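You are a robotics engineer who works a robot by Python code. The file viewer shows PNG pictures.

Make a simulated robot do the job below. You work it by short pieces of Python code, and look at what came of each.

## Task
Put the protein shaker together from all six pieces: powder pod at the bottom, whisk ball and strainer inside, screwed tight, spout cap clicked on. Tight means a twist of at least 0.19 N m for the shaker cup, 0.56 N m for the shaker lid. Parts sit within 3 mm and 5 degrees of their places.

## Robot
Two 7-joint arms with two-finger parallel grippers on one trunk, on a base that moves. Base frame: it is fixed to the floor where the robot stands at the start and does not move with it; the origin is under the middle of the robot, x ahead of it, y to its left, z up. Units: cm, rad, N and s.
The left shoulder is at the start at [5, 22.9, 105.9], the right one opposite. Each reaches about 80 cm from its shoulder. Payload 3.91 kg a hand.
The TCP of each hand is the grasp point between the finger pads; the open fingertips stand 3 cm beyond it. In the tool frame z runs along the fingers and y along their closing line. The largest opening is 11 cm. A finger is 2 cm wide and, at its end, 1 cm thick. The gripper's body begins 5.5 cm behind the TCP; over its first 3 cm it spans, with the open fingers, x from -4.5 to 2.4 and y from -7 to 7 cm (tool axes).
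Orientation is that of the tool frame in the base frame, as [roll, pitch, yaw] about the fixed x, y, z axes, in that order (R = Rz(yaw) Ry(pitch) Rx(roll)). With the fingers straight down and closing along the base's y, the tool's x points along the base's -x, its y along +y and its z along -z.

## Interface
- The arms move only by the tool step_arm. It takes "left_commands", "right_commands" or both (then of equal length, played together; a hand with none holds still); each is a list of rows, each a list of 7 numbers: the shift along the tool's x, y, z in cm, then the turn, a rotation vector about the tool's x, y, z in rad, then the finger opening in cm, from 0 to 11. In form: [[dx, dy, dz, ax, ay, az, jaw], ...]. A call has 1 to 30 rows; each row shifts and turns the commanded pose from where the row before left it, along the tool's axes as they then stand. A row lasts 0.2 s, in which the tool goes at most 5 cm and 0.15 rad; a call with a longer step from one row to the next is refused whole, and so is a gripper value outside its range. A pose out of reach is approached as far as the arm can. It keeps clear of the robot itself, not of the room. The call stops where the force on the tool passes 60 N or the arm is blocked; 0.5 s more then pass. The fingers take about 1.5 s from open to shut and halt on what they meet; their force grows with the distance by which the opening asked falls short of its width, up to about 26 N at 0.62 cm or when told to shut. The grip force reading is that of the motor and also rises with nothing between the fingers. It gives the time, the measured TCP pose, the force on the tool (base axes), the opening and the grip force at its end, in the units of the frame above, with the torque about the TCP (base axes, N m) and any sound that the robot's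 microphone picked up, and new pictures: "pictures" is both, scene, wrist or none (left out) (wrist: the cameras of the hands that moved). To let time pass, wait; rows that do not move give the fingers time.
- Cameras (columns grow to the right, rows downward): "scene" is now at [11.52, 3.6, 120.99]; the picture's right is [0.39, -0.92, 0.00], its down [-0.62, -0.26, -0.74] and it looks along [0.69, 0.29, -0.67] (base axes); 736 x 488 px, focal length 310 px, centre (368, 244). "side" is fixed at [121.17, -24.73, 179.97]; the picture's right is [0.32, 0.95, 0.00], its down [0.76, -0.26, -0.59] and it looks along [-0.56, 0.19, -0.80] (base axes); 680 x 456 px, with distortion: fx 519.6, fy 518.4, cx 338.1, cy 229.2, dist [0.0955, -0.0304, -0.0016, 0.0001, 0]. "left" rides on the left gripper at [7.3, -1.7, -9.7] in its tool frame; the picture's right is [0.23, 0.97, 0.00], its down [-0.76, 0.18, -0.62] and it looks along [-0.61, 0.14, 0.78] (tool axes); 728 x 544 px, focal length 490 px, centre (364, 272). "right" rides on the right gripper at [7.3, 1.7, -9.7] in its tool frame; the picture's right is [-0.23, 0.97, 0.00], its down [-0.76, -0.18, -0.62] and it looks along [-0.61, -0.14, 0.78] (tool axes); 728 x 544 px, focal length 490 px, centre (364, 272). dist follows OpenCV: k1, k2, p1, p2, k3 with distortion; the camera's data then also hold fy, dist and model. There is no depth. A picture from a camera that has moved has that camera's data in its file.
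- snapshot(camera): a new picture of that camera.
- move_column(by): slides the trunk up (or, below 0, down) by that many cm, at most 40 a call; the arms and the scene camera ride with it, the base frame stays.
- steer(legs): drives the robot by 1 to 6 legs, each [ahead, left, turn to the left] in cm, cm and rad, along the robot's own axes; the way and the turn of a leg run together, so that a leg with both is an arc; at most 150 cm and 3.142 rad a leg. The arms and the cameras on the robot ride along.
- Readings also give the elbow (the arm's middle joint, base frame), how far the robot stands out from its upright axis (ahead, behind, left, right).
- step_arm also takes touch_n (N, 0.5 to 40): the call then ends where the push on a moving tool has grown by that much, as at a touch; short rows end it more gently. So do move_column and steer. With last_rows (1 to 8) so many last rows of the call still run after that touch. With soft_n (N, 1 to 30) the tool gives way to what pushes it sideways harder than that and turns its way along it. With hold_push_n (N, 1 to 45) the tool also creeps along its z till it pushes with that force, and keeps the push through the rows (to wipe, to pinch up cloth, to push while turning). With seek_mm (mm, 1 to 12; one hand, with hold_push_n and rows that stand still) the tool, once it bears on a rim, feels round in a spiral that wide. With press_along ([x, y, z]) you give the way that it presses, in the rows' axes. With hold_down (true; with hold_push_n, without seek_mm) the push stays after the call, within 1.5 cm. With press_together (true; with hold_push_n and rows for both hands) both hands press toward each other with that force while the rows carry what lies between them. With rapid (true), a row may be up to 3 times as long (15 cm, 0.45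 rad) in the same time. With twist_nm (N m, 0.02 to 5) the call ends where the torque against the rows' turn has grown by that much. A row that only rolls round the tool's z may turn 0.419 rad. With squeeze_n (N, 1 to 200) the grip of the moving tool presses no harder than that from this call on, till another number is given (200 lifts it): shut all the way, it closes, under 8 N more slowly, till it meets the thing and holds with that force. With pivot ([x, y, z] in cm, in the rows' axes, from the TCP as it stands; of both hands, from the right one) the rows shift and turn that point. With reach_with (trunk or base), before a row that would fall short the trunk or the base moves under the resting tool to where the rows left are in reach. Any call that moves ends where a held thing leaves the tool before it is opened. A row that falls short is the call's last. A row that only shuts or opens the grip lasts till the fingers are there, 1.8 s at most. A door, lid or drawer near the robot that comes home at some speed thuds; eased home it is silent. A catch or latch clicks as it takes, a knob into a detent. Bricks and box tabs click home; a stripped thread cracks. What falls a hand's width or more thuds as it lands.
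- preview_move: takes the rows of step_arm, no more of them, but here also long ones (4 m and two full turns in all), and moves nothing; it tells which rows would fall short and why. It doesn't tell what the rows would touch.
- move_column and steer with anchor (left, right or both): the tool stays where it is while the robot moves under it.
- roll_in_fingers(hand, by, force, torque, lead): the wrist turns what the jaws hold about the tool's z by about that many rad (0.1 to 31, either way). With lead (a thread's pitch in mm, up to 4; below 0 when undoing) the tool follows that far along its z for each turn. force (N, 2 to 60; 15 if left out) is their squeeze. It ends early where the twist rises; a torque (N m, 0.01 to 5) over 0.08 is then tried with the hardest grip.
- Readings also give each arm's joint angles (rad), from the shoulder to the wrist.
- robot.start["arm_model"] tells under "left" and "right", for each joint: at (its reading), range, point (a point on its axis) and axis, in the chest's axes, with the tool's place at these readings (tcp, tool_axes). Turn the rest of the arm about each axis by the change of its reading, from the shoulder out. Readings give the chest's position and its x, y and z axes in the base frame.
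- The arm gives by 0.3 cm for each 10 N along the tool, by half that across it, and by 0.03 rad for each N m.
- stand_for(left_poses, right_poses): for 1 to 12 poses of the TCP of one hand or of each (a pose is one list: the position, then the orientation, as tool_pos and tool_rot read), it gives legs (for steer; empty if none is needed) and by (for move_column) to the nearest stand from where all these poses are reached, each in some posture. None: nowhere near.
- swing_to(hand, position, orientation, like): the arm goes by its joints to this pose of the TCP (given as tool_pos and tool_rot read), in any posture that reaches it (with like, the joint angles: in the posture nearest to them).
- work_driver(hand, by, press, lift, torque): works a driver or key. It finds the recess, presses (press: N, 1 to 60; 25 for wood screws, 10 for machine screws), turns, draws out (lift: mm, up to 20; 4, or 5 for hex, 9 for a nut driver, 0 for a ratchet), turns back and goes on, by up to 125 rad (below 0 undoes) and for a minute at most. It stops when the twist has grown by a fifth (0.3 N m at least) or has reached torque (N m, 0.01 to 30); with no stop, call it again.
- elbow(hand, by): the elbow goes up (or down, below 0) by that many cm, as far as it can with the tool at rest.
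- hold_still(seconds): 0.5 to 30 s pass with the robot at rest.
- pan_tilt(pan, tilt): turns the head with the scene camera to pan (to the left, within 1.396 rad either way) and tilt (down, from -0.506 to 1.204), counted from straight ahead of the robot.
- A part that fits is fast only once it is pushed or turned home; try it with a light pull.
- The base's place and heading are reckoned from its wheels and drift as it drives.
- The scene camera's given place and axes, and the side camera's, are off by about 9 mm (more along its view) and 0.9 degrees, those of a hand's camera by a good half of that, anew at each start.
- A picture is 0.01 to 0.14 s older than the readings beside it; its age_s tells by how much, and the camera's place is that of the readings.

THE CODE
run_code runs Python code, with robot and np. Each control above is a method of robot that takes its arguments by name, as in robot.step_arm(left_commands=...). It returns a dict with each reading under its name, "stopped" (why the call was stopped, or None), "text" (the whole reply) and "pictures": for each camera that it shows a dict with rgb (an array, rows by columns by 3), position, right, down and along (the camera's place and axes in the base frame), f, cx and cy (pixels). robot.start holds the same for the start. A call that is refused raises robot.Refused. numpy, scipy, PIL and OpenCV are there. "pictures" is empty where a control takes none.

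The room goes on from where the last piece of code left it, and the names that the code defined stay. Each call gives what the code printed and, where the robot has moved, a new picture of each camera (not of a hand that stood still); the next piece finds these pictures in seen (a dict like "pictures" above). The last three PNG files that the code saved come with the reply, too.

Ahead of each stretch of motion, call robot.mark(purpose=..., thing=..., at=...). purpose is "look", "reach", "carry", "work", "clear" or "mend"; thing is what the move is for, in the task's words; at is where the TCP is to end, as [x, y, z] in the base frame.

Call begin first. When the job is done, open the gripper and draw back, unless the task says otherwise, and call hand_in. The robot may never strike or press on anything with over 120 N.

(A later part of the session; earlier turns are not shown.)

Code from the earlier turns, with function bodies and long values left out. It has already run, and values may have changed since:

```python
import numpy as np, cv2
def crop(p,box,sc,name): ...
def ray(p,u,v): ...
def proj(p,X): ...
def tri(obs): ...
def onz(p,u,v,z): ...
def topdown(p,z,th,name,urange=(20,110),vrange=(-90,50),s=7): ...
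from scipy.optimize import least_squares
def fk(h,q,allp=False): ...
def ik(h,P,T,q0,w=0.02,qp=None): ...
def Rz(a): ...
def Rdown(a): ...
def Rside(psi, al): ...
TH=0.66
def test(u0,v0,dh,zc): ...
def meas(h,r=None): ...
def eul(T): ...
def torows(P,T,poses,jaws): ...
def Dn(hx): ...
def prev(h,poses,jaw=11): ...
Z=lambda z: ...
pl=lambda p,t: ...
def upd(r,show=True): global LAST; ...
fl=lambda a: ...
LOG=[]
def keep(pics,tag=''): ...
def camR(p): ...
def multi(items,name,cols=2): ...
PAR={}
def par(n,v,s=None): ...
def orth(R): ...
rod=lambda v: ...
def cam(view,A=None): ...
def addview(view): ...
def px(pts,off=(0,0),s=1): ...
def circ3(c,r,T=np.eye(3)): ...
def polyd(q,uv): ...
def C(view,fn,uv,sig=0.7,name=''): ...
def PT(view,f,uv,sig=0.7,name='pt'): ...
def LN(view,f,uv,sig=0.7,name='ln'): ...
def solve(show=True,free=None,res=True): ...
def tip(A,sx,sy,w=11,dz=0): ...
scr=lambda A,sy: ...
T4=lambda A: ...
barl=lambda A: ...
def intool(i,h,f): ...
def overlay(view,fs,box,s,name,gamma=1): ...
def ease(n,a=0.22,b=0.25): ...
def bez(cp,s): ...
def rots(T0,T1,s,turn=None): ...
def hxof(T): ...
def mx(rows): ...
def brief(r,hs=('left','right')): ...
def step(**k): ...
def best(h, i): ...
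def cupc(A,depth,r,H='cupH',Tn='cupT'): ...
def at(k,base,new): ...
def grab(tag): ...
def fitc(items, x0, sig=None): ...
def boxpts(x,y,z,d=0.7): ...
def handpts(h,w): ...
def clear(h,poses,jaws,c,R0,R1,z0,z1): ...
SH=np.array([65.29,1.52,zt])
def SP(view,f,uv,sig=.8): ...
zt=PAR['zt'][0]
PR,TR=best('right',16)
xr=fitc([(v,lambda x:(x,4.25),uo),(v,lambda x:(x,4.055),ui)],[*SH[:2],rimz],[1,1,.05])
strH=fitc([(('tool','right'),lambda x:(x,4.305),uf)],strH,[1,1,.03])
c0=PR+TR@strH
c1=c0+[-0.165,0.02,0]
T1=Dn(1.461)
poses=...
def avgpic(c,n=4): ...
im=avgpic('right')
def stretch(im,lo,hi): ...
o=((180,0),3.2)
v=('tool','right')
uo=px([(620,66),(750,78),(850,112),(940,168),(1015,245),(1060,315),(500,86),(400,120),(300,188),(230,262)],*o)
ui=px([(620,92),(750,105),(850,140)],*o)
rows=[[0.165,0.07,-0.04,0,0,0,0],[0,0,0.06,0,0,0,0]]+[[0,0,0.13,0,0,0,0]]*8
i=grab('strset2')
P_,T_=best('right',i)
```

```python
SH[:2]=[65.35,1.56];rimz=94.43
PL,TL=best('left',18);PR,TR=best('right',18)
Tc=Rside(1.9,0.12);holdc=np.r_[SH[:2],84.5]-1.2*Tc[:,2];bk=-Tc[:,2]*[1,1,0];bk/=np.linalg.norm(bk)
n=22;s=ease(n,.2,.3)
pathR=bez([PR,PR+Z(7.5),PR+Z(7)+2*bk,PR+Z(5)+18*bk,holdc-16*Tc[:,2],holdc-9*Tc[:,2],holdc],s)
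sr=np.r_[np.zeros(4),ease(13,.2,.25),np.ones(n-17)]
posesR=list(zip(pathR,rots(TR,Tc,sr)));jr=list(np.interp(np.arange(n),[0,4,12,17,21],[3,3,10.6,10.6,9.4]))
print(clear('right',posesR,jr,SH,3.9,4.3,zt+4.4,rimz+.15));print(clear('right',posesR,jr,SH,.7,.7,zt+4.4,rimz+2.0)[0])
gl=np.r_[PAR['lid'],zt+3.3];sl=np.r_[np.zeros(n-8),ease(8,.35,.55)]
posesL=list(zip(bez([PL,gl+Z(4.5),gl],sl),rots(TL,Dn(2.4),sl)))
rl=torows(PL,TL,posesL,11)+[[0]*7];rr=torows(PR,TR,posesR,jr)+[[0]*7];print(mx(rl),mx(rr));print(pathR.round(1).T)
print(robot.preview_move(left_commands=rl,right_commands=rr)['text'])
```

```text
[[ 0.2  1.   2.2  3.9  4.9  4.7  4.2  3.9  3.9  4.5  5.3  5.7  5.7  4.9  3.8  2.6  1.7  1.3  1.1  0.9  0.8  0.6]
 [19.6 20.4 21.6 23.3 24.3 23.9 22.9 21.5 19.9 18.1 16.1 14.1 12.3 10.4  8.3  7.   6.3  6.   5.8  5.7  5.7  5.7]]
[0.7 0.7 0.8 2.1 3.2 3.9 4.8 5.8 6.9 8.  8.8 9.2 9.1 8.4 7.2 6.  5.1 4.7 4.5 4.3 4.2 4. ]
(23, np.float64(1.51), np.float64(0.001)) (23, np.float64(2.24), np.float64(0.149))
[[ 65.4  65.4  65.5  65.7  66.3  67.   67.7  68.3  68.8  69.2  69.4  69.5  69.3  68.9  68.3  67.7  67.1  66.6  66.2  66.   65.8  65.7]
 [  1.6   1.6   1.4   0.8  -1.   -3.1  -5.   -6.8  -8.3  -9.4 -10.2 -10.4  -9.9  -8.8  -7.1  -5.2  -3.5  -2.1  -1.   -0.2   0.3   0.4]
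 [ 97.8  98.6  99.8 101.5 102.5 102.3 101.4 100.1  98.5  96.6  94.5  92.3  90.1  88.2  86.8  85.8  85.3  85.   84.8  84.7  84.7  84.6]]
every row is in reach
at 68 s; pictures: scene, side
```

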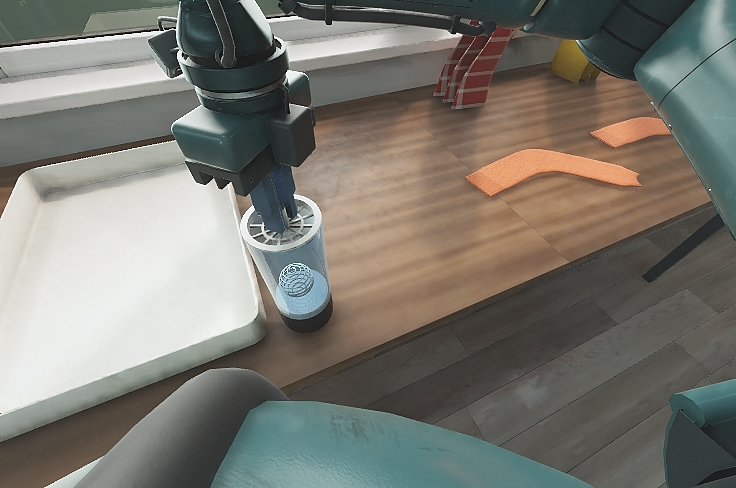

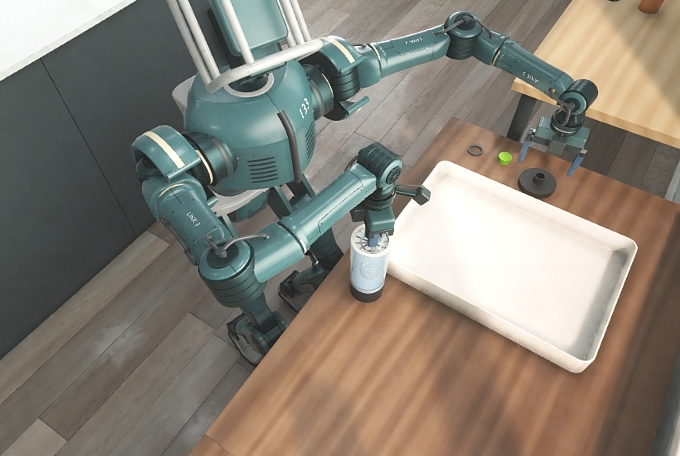

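```python
jr=list(np.interp(np.arange(n),[0,4,12,17,21],[3,3,10.6,10.6,9.8]));rr=torows(PR,TR,posesR,jr)
robot.mark(purpose='clear',thing='strainer',at=fl(PR+Z(5)))
r=step(right_commands=[[0]*6+[3.0]])
robot.mark(purpose='reach',thing='shaker cup and shaker lid',at=fl(holdc))
r=step(left_commands=rl[:-1],right_commands=rr);print(gl,holdc,eul(Tc))
i=grab('aroundcup')
PR,TR=best('right',i);PL,TL=best('left',i);print('cup in right',TR.T@(np.r_[SH[:2],84.5]-PR),'lid in left',TL.T@(np.r_[PAR['lid'],zt]-PL))
overlay((i,'right'),[([*SH[:2],zt],3.9),([*SH[:2],rimz-14.76],3.92),([*SH[:2],rimz-13.95],3.92)],(150,100,620,440),2.6,'a.png')
overlay((i,'left'),['lidtop','lidbot','spout'],(160,0,560,380),3,'b.png',0.7)
```

```text
t 68.4 stopped: None
left [49.13 55.64 85.15] [-3.142  0.001  2.397] [ 1.2 -0.1 -0.3] [ 0.02 -0.01  0.01] 11.04 0.0 [ 1.827  1.23  -2.012  1.15  -1.408  1.426  1.829]
right [65.49  1.5  97.55] [-3.14   0.002  1.463] [ 0.2 -0.7 -0.3] [-0.01  0.01 -0.01] 2.99 0.1 [ 1.798  0.248 -1.473  1.789 -1.319  1.672  0.562]
["right joints allow a turn about the tool's z of: [3.142, -3.491]", 'chest position: [32.89, -15.81, 105.91]']
t 73.1 stopped: None
left [49.26 55.5  78.46] [-3.142  0.001  2.397] [0.5 0.9 0.2] [-0.03  0.03  0.02] 11.04 0.0 [ 1.663  1.197 -2.026  1.108 -1.367  1.258  1.812]
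right [65.74  0.4  84.54] [ 3.122 -1.453  1.913] [-0.3  0.   0.1] [-0.02 -0.01 -0.01] 9.77 0.0 [ 0.681  0.843 -1.21   2.051 -0.883  0.328 -1.368]
["left joints allow a turn about the tool's z of: [4.712, -1.222]", "right joints allow a turn about the tool's z of: [6.283, -1.92]", 'chest position: [32.87, -15.81, 105.97]']
[49.226 55.505 78.482] [65.735  0.433 84.644] [ 3.142 -1.451  1.9  ]
log 19
cup in right [0.096 0.022 1.195] lid in left [ 0.061 -0.015  3.321]
at 73 s; pictures: scene, right, left, side, a.png, b.png
```

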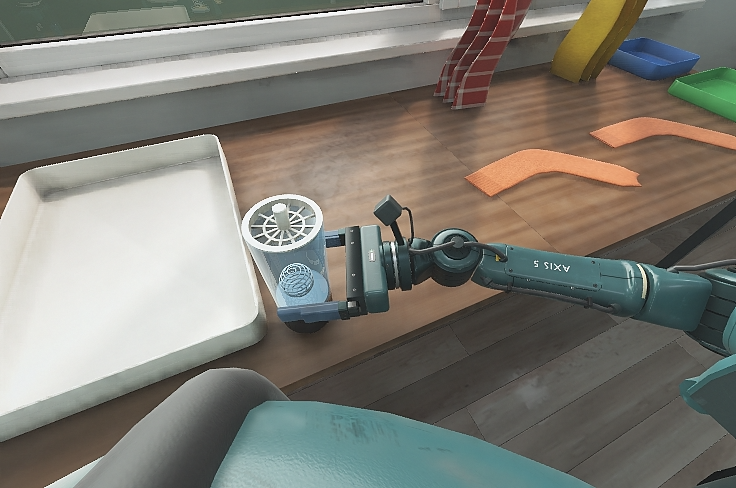

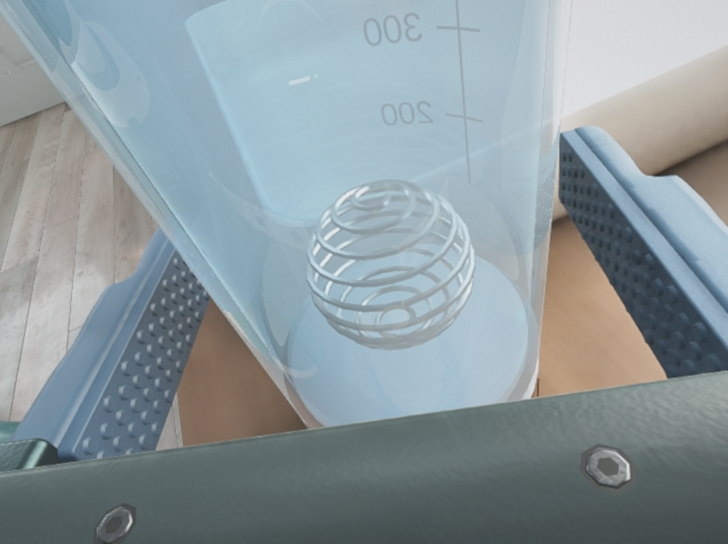

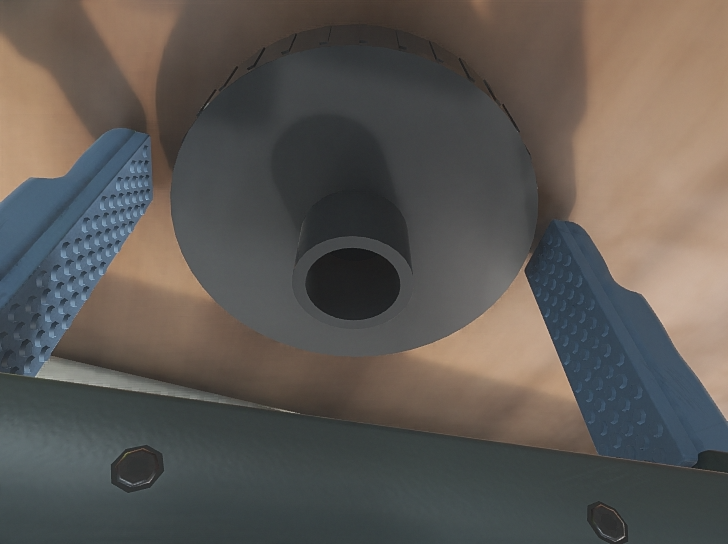

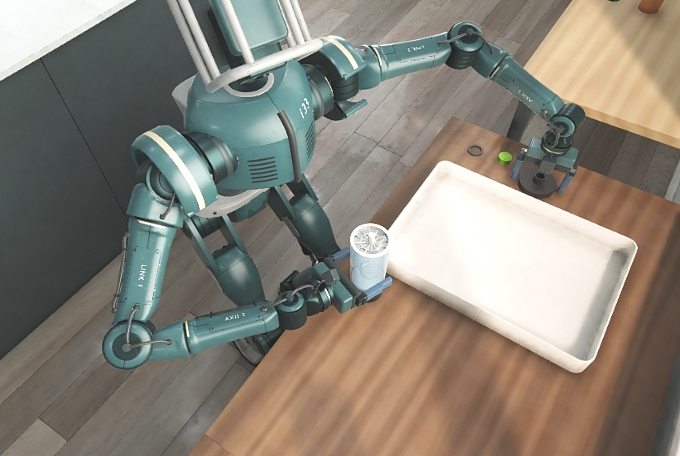

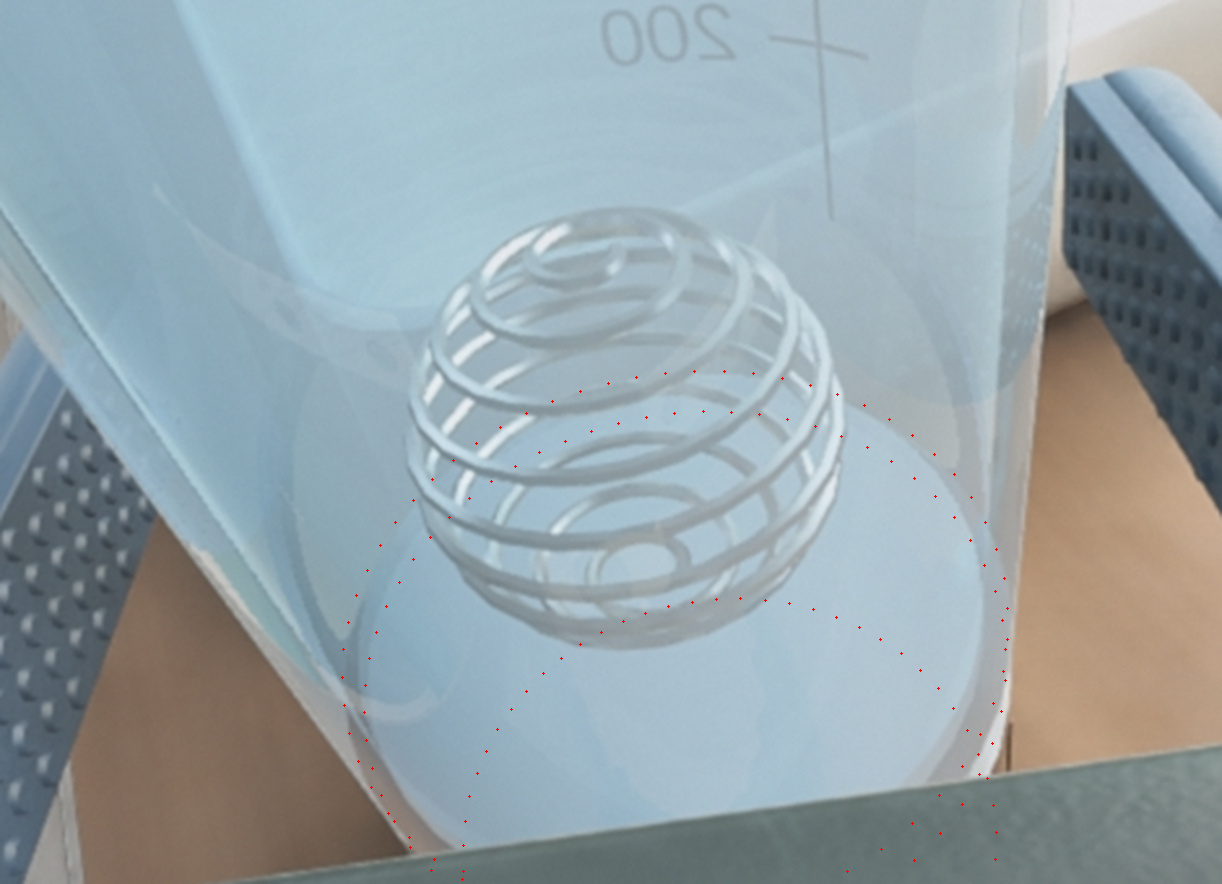

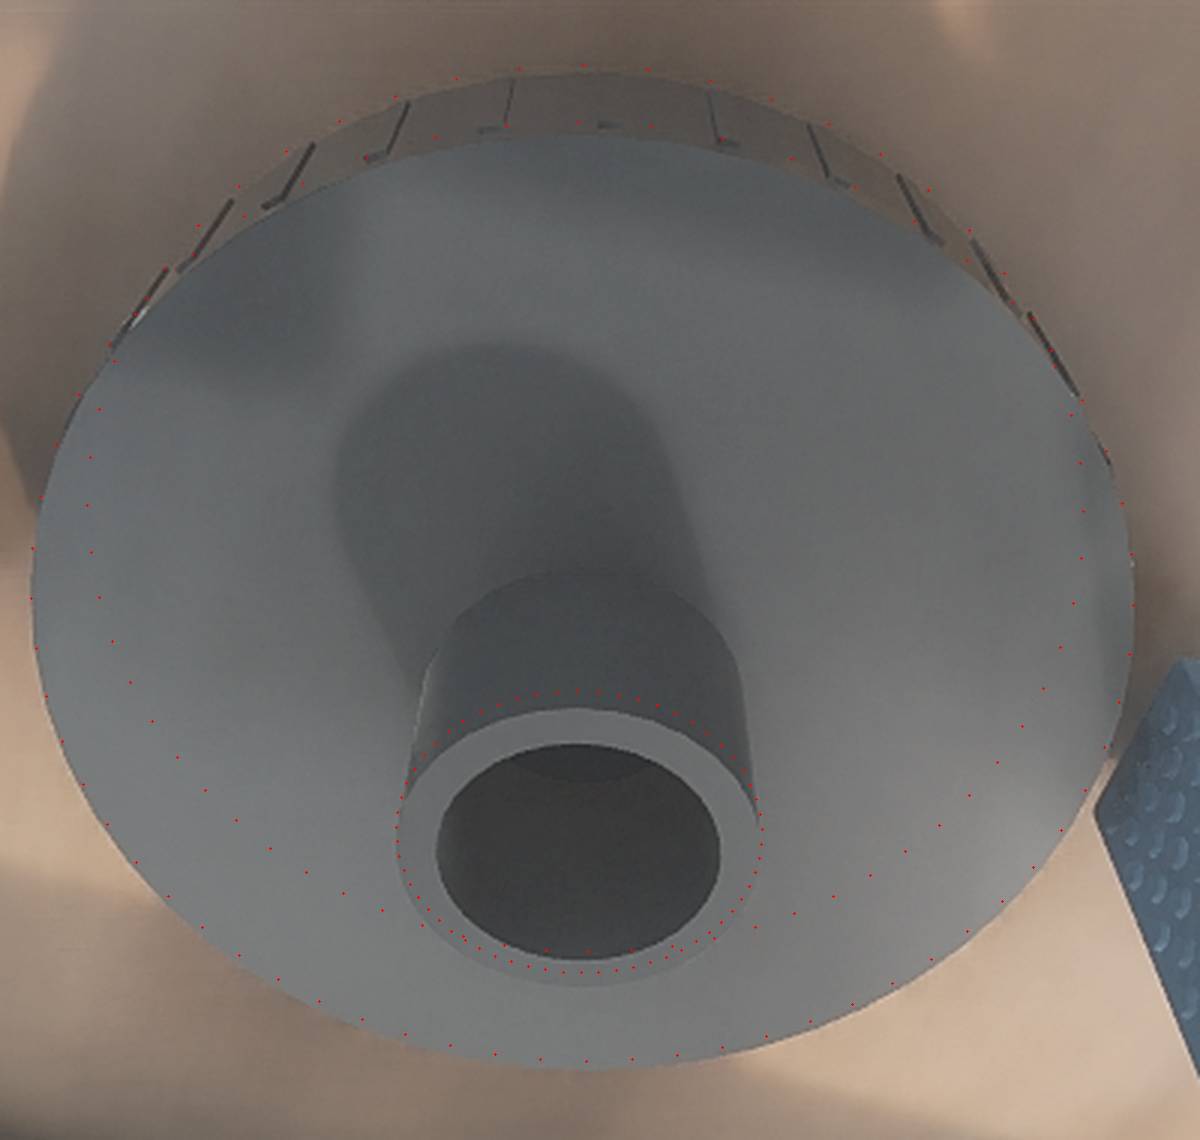

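```python
v=(19,'left');o=((160,0),3)
C(v,'lidtop',px([(30,585),(65,420),(150,300),(280,205),(430,150),(590,133),(760,160),(910,230),(1030,335),(1110,465),(1135,610),(1085,795),(970,935),(790,1035),(590,1071),(380,1032),(200,930),(80,785)],*o))
C(v,'lidbot',px([(350,122),(460,85),(590,72),(720,88),(850,142)],*o))
C(v,'spout',px([(397,845),(440,755),(578,707),(715,755),(762,852),(715,943),(580,988),(445,942)],*o))
solve(['zt','lid','lidD','m_left','cap','capD'],res=False)
r=step(left_commands=[[0]*7],right_commands=[[0]*7],squeeze_n=200)
i=grab('griplid')
overlay((i,'left'),['lidtop','lidbot','spout'],(160,0,560,380),3,'b.png',0.7)
multi([(LOG[k]['pics']['scene'],(230,180,345,345),6) for k in (19,i)],'a.png')
```

```text
cost 213.0 n 669
m_left [ 0.314 -0.291  0.62  -0.005 -0.005  0.001] +- [0.015 0.035 0.054 0.001 0.001 0.001]
zt [75.164] +- [0.047]
lid [49.227 55.493] +- [0.046 0.044]
cap [38.32  52.128] +- [0.06 0.08]
lidD [4.701 1.723 1.406 3.725] +- [0.015 0.03  0.007 0.033]
capD [1.816 1.494] +- [0.026 0.06 ]
t 74.3 stopped: None
left [49.26 55.49 78.47] [-3.142  0.001  2.397] [-0.3 -1.2  0.1] [0.02 0.   0.01] 9.21 25.7 [ 1.663  1.197 -2.026  1.108 -1.367  1.258  1.812]
right [65.67  0.56 84.52] [ 3.127 -1.453  1.909] [ 0.7 -0.1  1.3] [0.   0.05 0.01] 7.91 25.6 [ 0.682  0.841 -1.211  2.049 -0.885  0.326 -1.365]
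["left joints allow a turn about the tool's z of: [4.712, -1.222]", "right joints allow a turn about the tool's z of: [6.283, -1.92]", 'chest position: [32.87, -15.82, 105.97]']
log 20
at 74 s; pictures: scene, right, left, side, b.png, a.png
```

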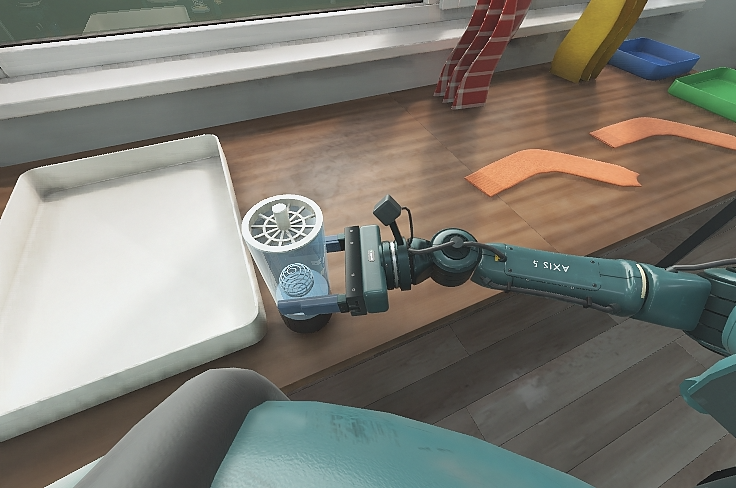

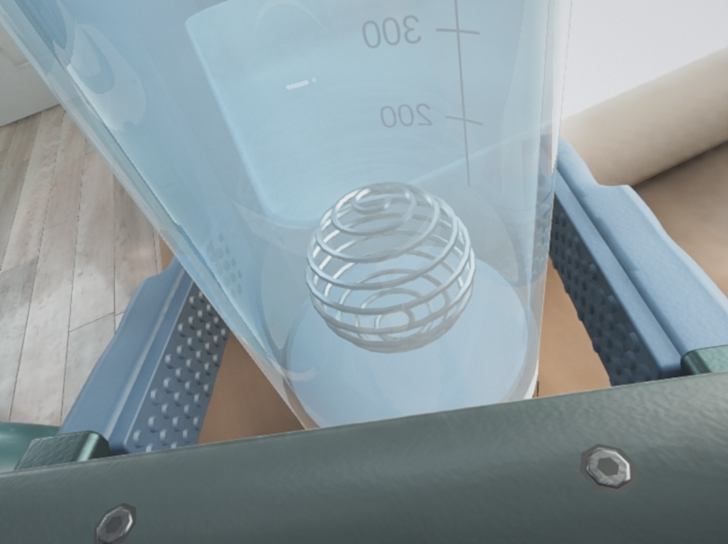

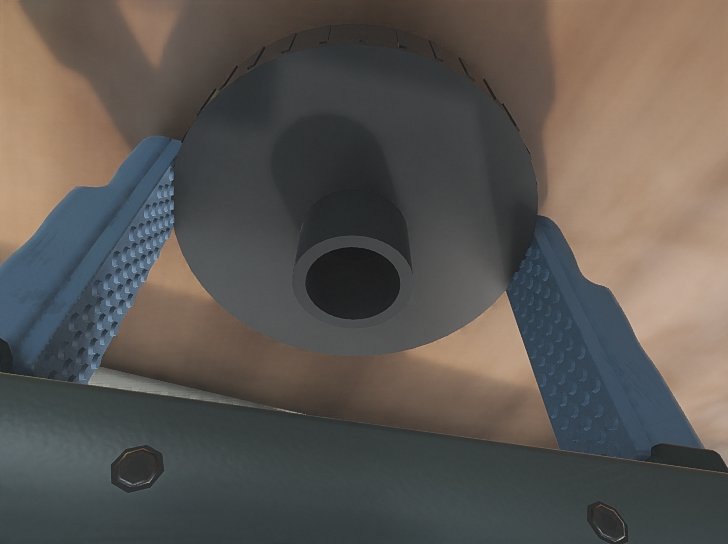

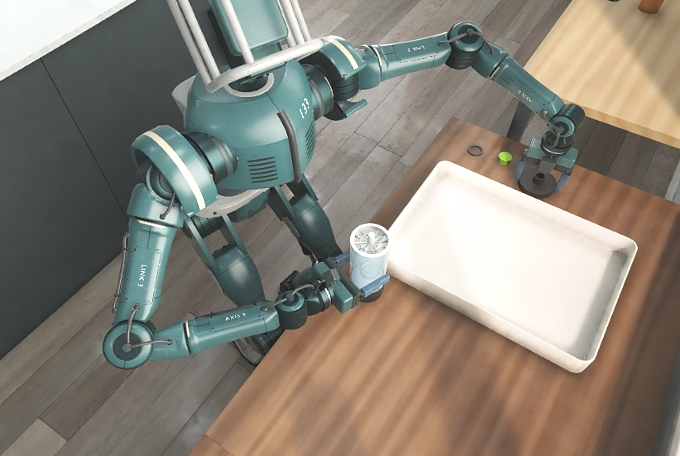

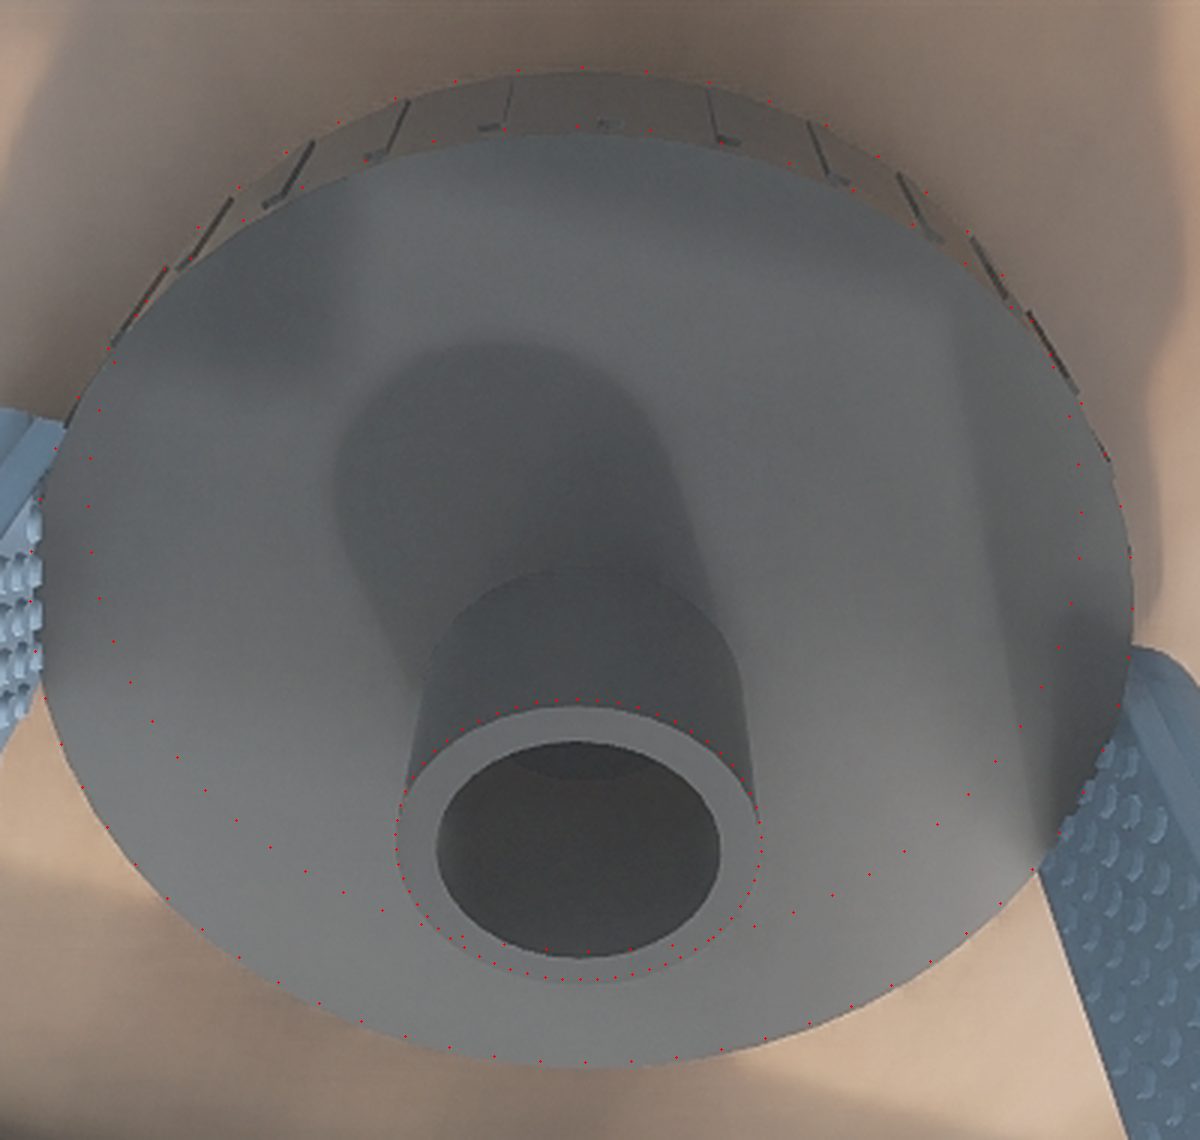

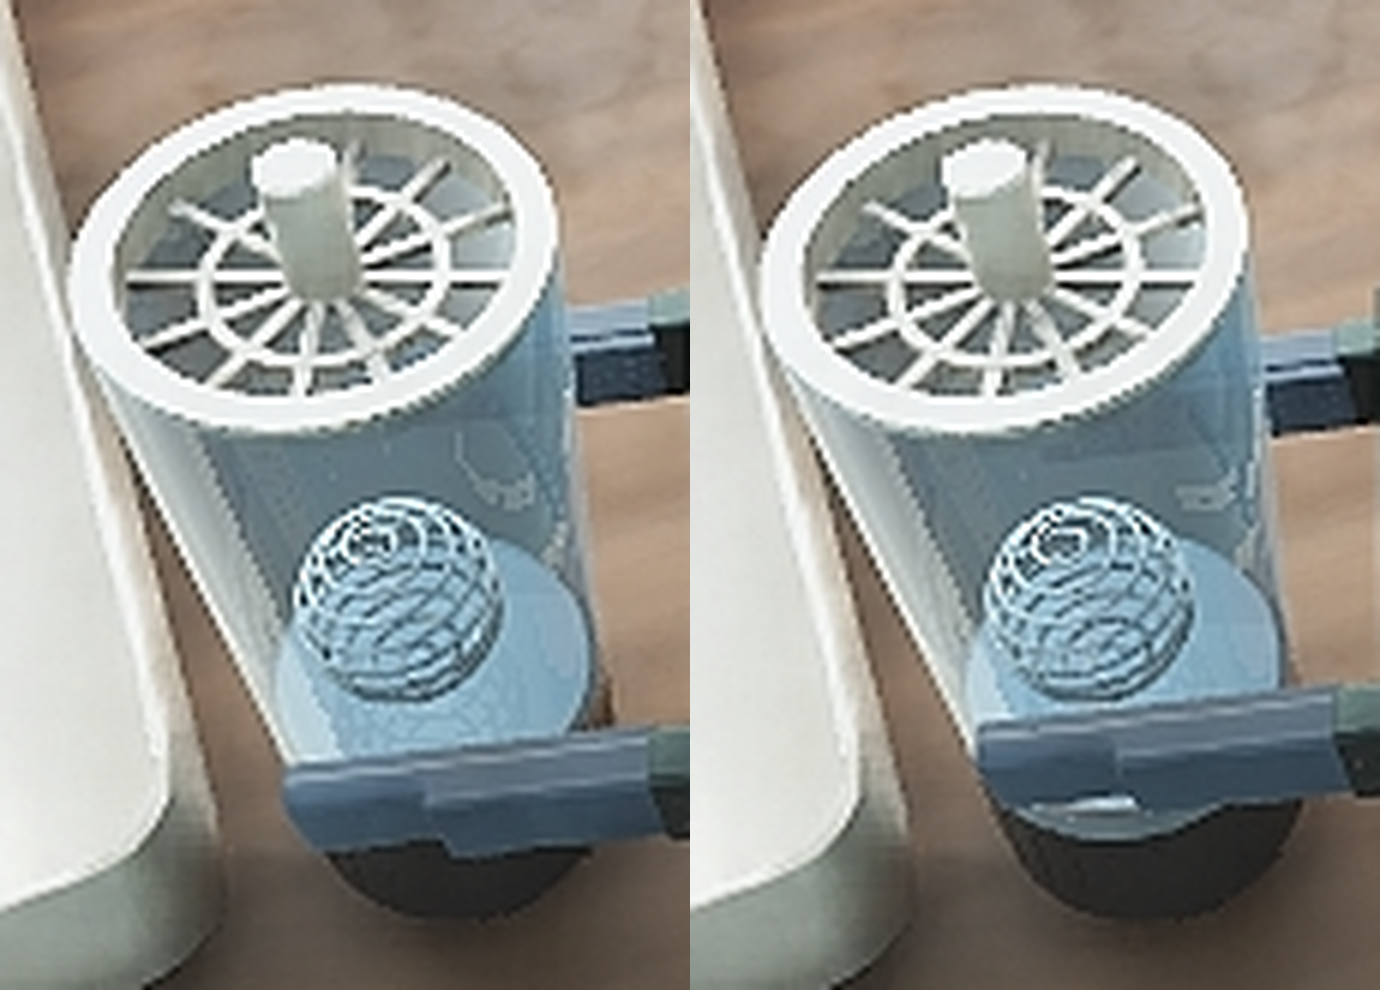

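```python
o=((160,0),3);v=('tool','left')
ul=px([(65,425),(150,298),(280,203),(430,149),(590,132),(760,158),(910,228),(1030,333),(1109,463),(1133,610),(1084,793),(969,933),(790,1033),(590,1069),(380,1030),(200,928),(80,783)],*o)
us=px([(397,843),(440,753),(578,705),(715,753),(762,850),(715,940),(580,985),(445,940)],*o)
lidH=fitc([(v,lambda x:(x-Z(PAR['lidD'][1]),PAR['lidD'][0]),ul),(v,lambda x:(x-Z(PAR['lidD'][3]),PAR['lidD'][2]),us)],[0,0,3.3])
PL,TL=best('left',20);Tl=Dn(2.4)
tg=np.r_[SH[:2],rimz+2.8]-Tl@lidH
n=23;s=ease(n,.28,.33)
path=bez([PL,PL+Z(14),PL+Z(22),tg+Z(4)+(PL-tg)*[.15,.15,0],tg+Z(3),tg],s)
print(np.array([(np.linalg.norm((p-SH)[:2]),(Rz(-TH)@p)[1],p[2]-3.3) for p in path]).T.round(1))
rl=torows(PL,TL,list(zip(path,rots(TL,Tl,s))),0);print(mx(rl))
t=robot.preview_move(left_commands=rl+[[0,0,3.4,0,0,0,0]]+[[0,0,0,0,0,1.25,0]]*5)['text'];print(t)
if t.startswith('every'):
    robot.mark(purpose='carry',thing='shaker lid',at=fl(tg-Z(3.3)))
    r=step(left_commands=rl);print(tg)
    i=grab('lidhover');P_,T_=best('left',i);lb=P_+T_@lidH;print('lid bottom',lb,eul(T_))
    fs=[([*SH[:2],rimz+.15],4.3),(lb,4.7),(lb+Z(1.72),4.7)]
    overlay((i,'left'),fs[:1]+[([*SH[:2],rimz-5],4.14),([*SH[:2],rimz-13.95],3.92)],(200,0,520,150),4.5,'b.png',0.9)
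    overlay((i,'scene'),fs,(215,160,345,270),10,'a.png');overlay((i,'side'),fs,(340,205,405,280),12,'c.png')
```

```text
fit [ 0.037 -0.012  3.323] rms 0.64 sd [0.01  0.009 0.02 ]
[[ 56.3  56.3  56.2  56.   55.3  53.6  50.5  46.8  42.8  38.7  34.5  30.3  26.   21.7  17.4  13.2   9.5   6.3   3.8   1.8   0.5   0.    0. ]
 [ 13.6  13.6  13.6  13.4  12.7  11.1   8.2   4.8   1.1  -2.8  -6.7 -10.6 -14.6 -18.6 -22.6 -26.6 -30.  -32.9 -35.3 -37.2 -38.4 -38.8 -38.9]
 [ 75.5  76.6  78.2  80.6  83.5  86.8  89.8  92.   93.7  95.1  96.2  97.1  97.8  98.4  98.9  99.2  99.3  99.3  99.1  98.8  98.2  97.5  97.3]]
(23, np.float64(4.33), np.float64(0.0))
every row is in reach
t 79.3 stopped: None
left [ 65.55   1.66 100.42] [-3.141 -0.001  2.398] [ 0.   0.4 -0.3] [ 0.01 -0.03  0.04] 9.21 26.4 [ 2.571  0.108 -2.243  1.803 -0.567  1.107  3.011]
right [65.67  0.56 84.52] [ 3.127 -1.453  1.909] [ 0.5  0.3 -0.2] [ 0.07 -0.02  0.02] 7.91 25.5 [ 0.681  0.841 -1.21   2.049 -0.885  0.326 -1.367]
["left joints allow a turn about the tool's z of: [6.283, -0.349]", 'chest position: [32.87, -15.82, 106.0]']
[ 65.385   1.544 100.553]
log 21
lid bottom [65.52   1.611 97.053] [-3.141 -0.001  2.398]
at 79 s; pictures: scene, left, side, b.png, a.png, c.png
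```

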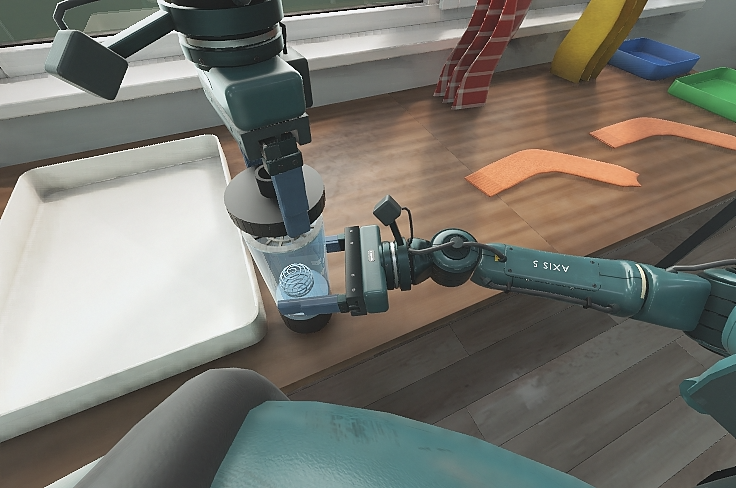

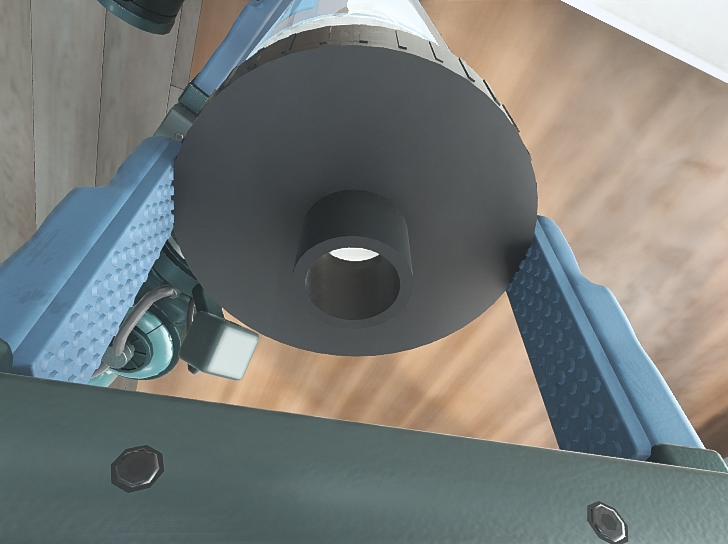

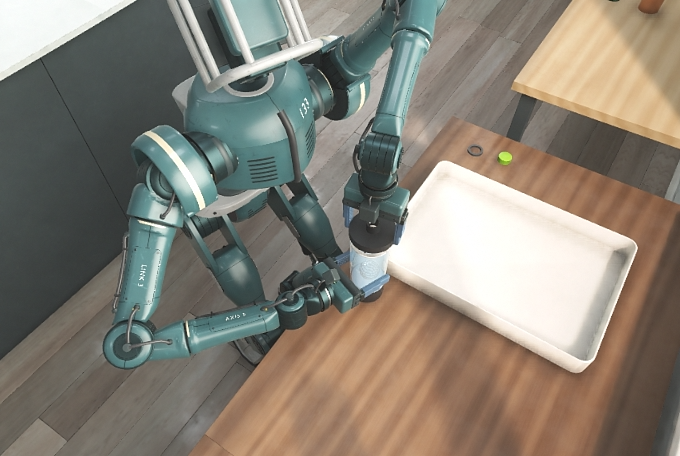

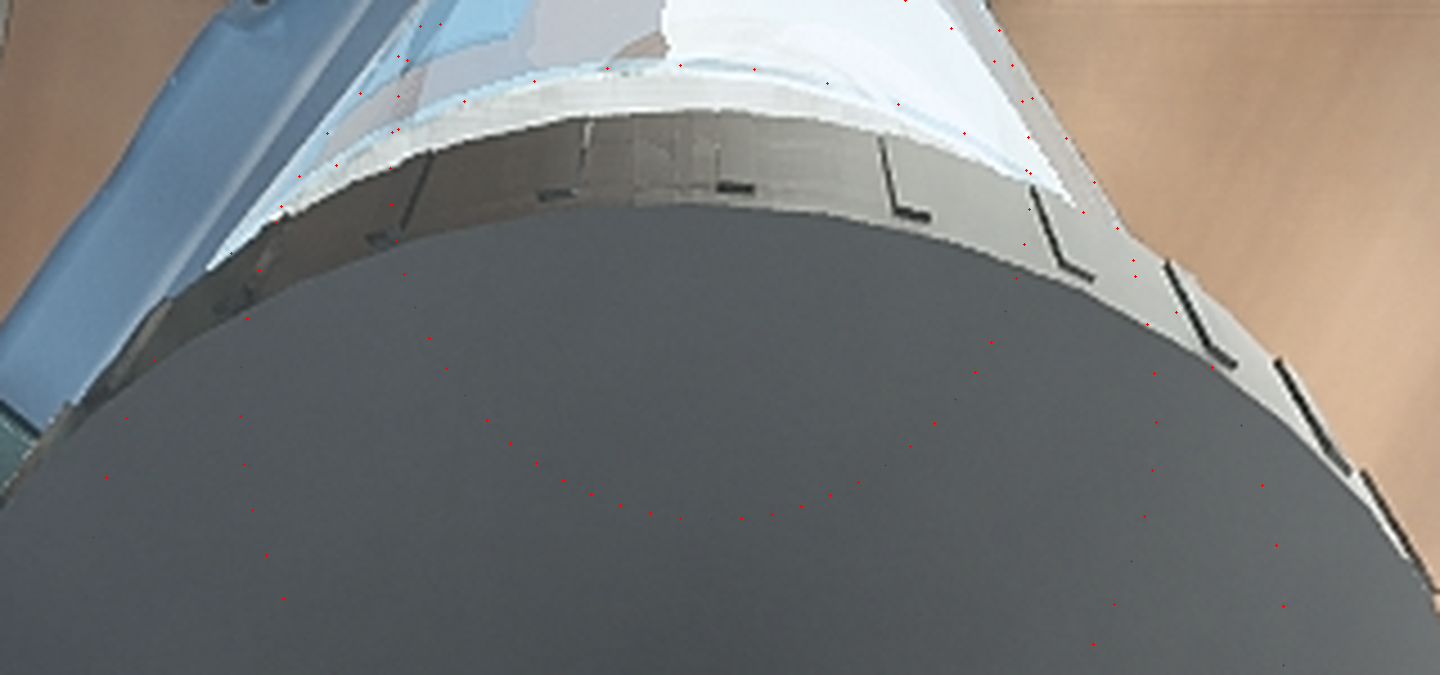

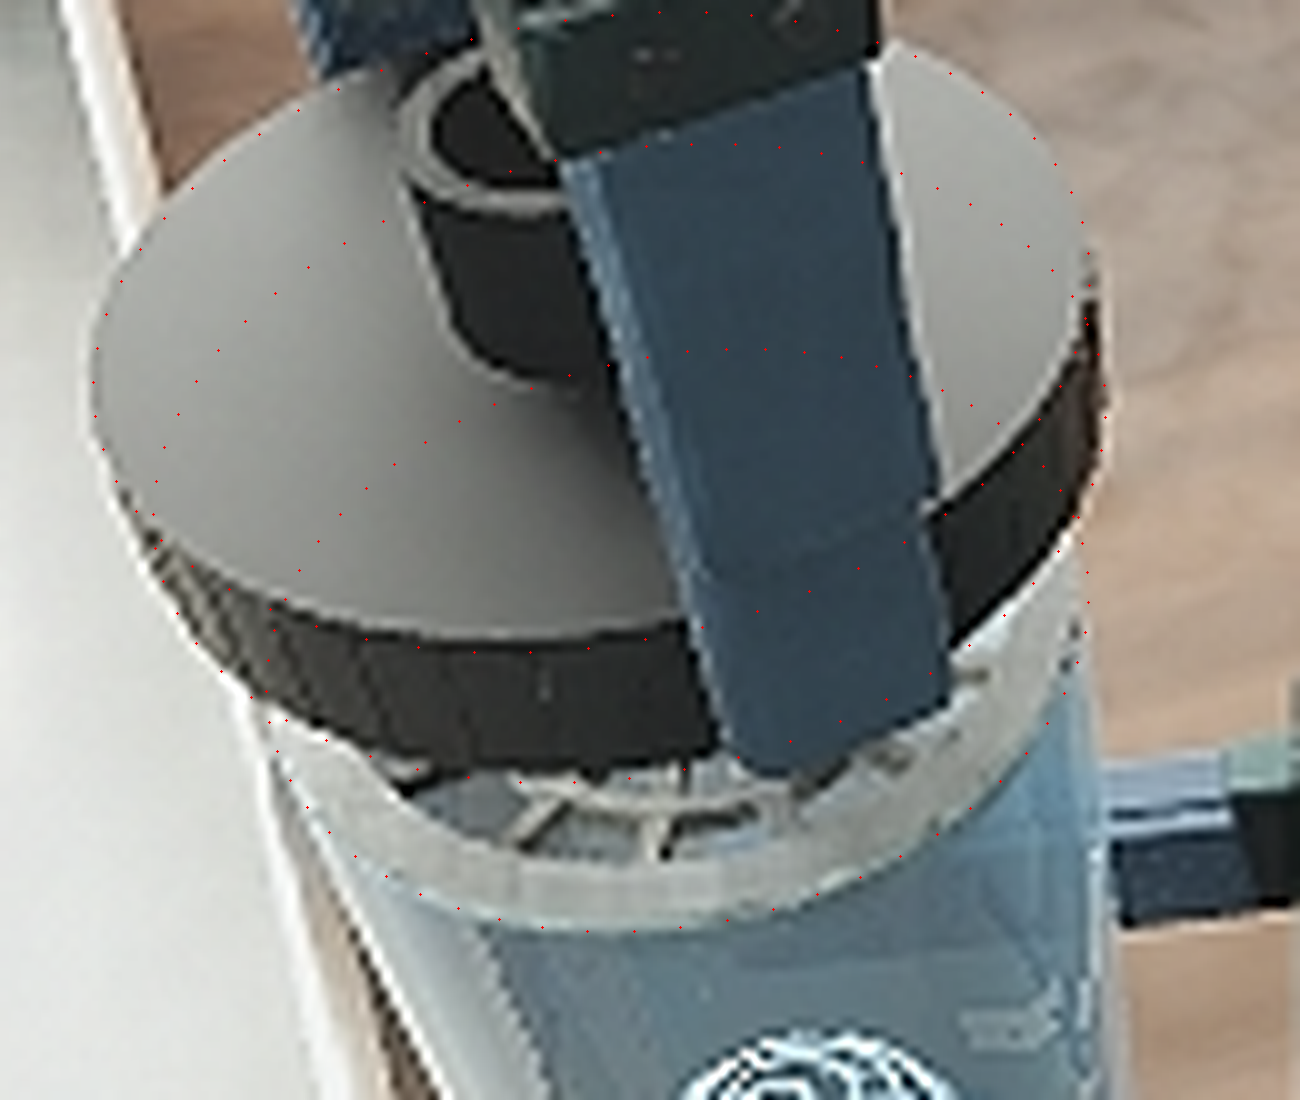

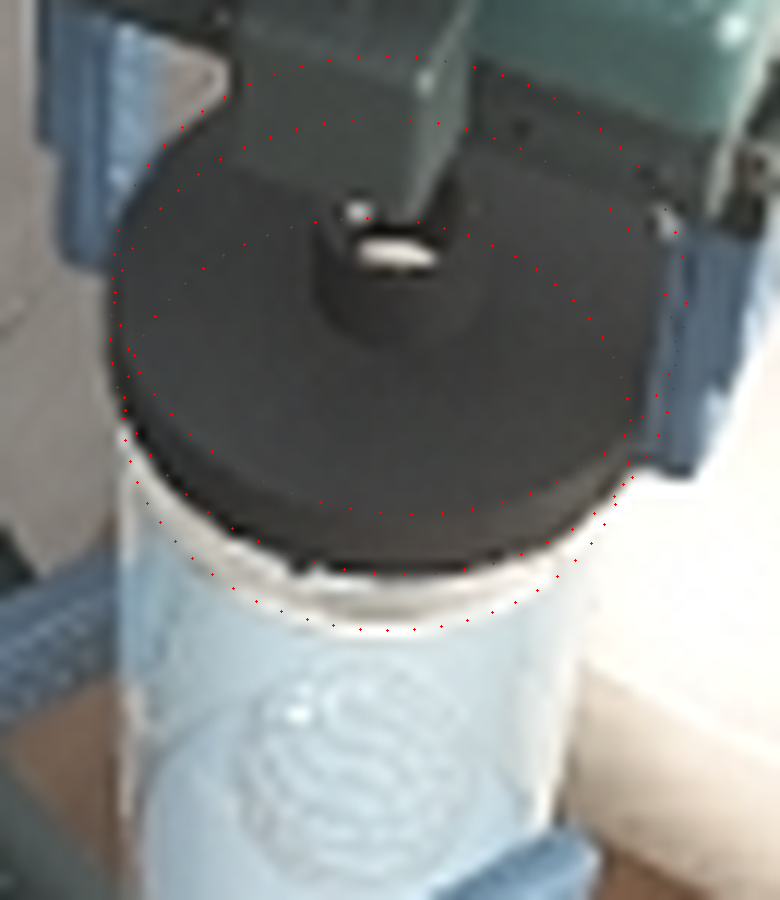

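```python
o=((200,0),4.5);c=cam(('tool','left'));dn=T_.T@[0,0,-1.]
uf=px([(270,215),(350,165),(450,118),(560,83),(680,69),(790,79),(880,104)],*o);sil=px([(205,268),(300,152),(420,3),(985,0),(1060,125),(1125,232)],*o)
def silres(c,top,dn,uv,R0=4.25,k=(4.25-3.92)/14):
    out=[]
    for q in uv:
        o_,d_=ray(c,*q);X=o_+np.outer(np.linspace(5,45,2000),d_)-top;h=X@dn;out.append((np.linalg.norm(X-np.outer(h,dn),axis=1)-(R0-k*h)).min()*24)
    return np.array(out)
z0=P_[2]-rimz-.15
rs=least_squares(lambda x:np.r_[polyd(proj(c,circ3(x[:3],4.305)),uf),silres(c,x[:3],dn,sil,4.25+x[3]),(x[2]-z0)/.06,x[3]/.05],[0,0,z0,0],diff_step=None);print(rs.x,rs.fun)
off=rs.x[:3]-lidH;off-=dn*off[2];print('tool offset',off,'world',T_@off,'by readings',SH[:2]-lb[:2])
```

```text
[ 0.082 -0.187  5.791  0.066] [ 0.527 -0.987 -1.393 -0.408  0.502  0.729  0.495  1.153  0.594 -0.169 -0.249 -0.194 -0.042 -0.086  1.312]
tool offset [ 0.047 -0.176  0.   ] world [-0.154 -0.098  0.   ] by readings [-0.17  -0.051]
at 79 s; pictures: none, as the robot has not moved
```

```python
rows=[[0.03,-0.085,0.25,0,0,0,0],[0.028,-0.082,0.45,0,0,0,0]]+[[0,0,d,0,0,0,0] for d in (.48,.48,.4,.28)+(.16,)*10]
r=step(left_commands=rows,touch_n=4)
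i=grab('lidset');P_,T_=best('left',i);lb=P_+T_@lidH;print('lid bottom',lb,eul(T_),'rim',rimz)
fs=[(np.r_[SH[:2],lb[2]],4.7),(np.r_[SH[:2],lb[2]+1.72],4.7)]
overlay((i,'left'),[([*SH[:2],rimz-5],4.14),([*SH[:2],rimz-13.95],3.92)],(200,0,520,340),3.5,'b.png',0.8)
overlay((i,'scene'),fs,(215,160,345,270),10,'a.png');overlay((i,'side'),fs,(340,205,405,280),12,'c.png')
```

```text
t 81.8 stopped: stopped in row 10 (left hand): the force on the tool changed by as much as was asked; the commanded pose now lies on the row's line, as far along as the tool got
left [65.41  1.53 97.76] [-3.139 -0.003  2.398] [0.5 0.  1.3] [0.02 0.06 0.  ] 9.21 25.1 [ 2.555  0.077 -2.283  1.841 -0.571  1.023  3.014]
right [65.67  0.55 84.52] [ 3.118 -1.453  1.916] [-0.1  0.  -0.3] [ 0.01 -0.05  0.01] 7.91 26.0 [ 0.681  0.841 -1.21   2.049 -0.885  0.326 -1.367]
["left joints allow a turn about the tool's z of: [6.283, -0.349]", 'chest position: [32.87, -15.82, 106.0]', "stopped in row 10 (left hand): the force on the tool changed by as much as was asked; the commanded pose now lies on the row's line, as far along as the tool got"]
log 22
lid bottom [65.44   1.493 94.463] [-3.139 -0.002  2.399] rim 94.43
at 82 s; pictures: scene, left, side, b.png, a.png, c.png
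```

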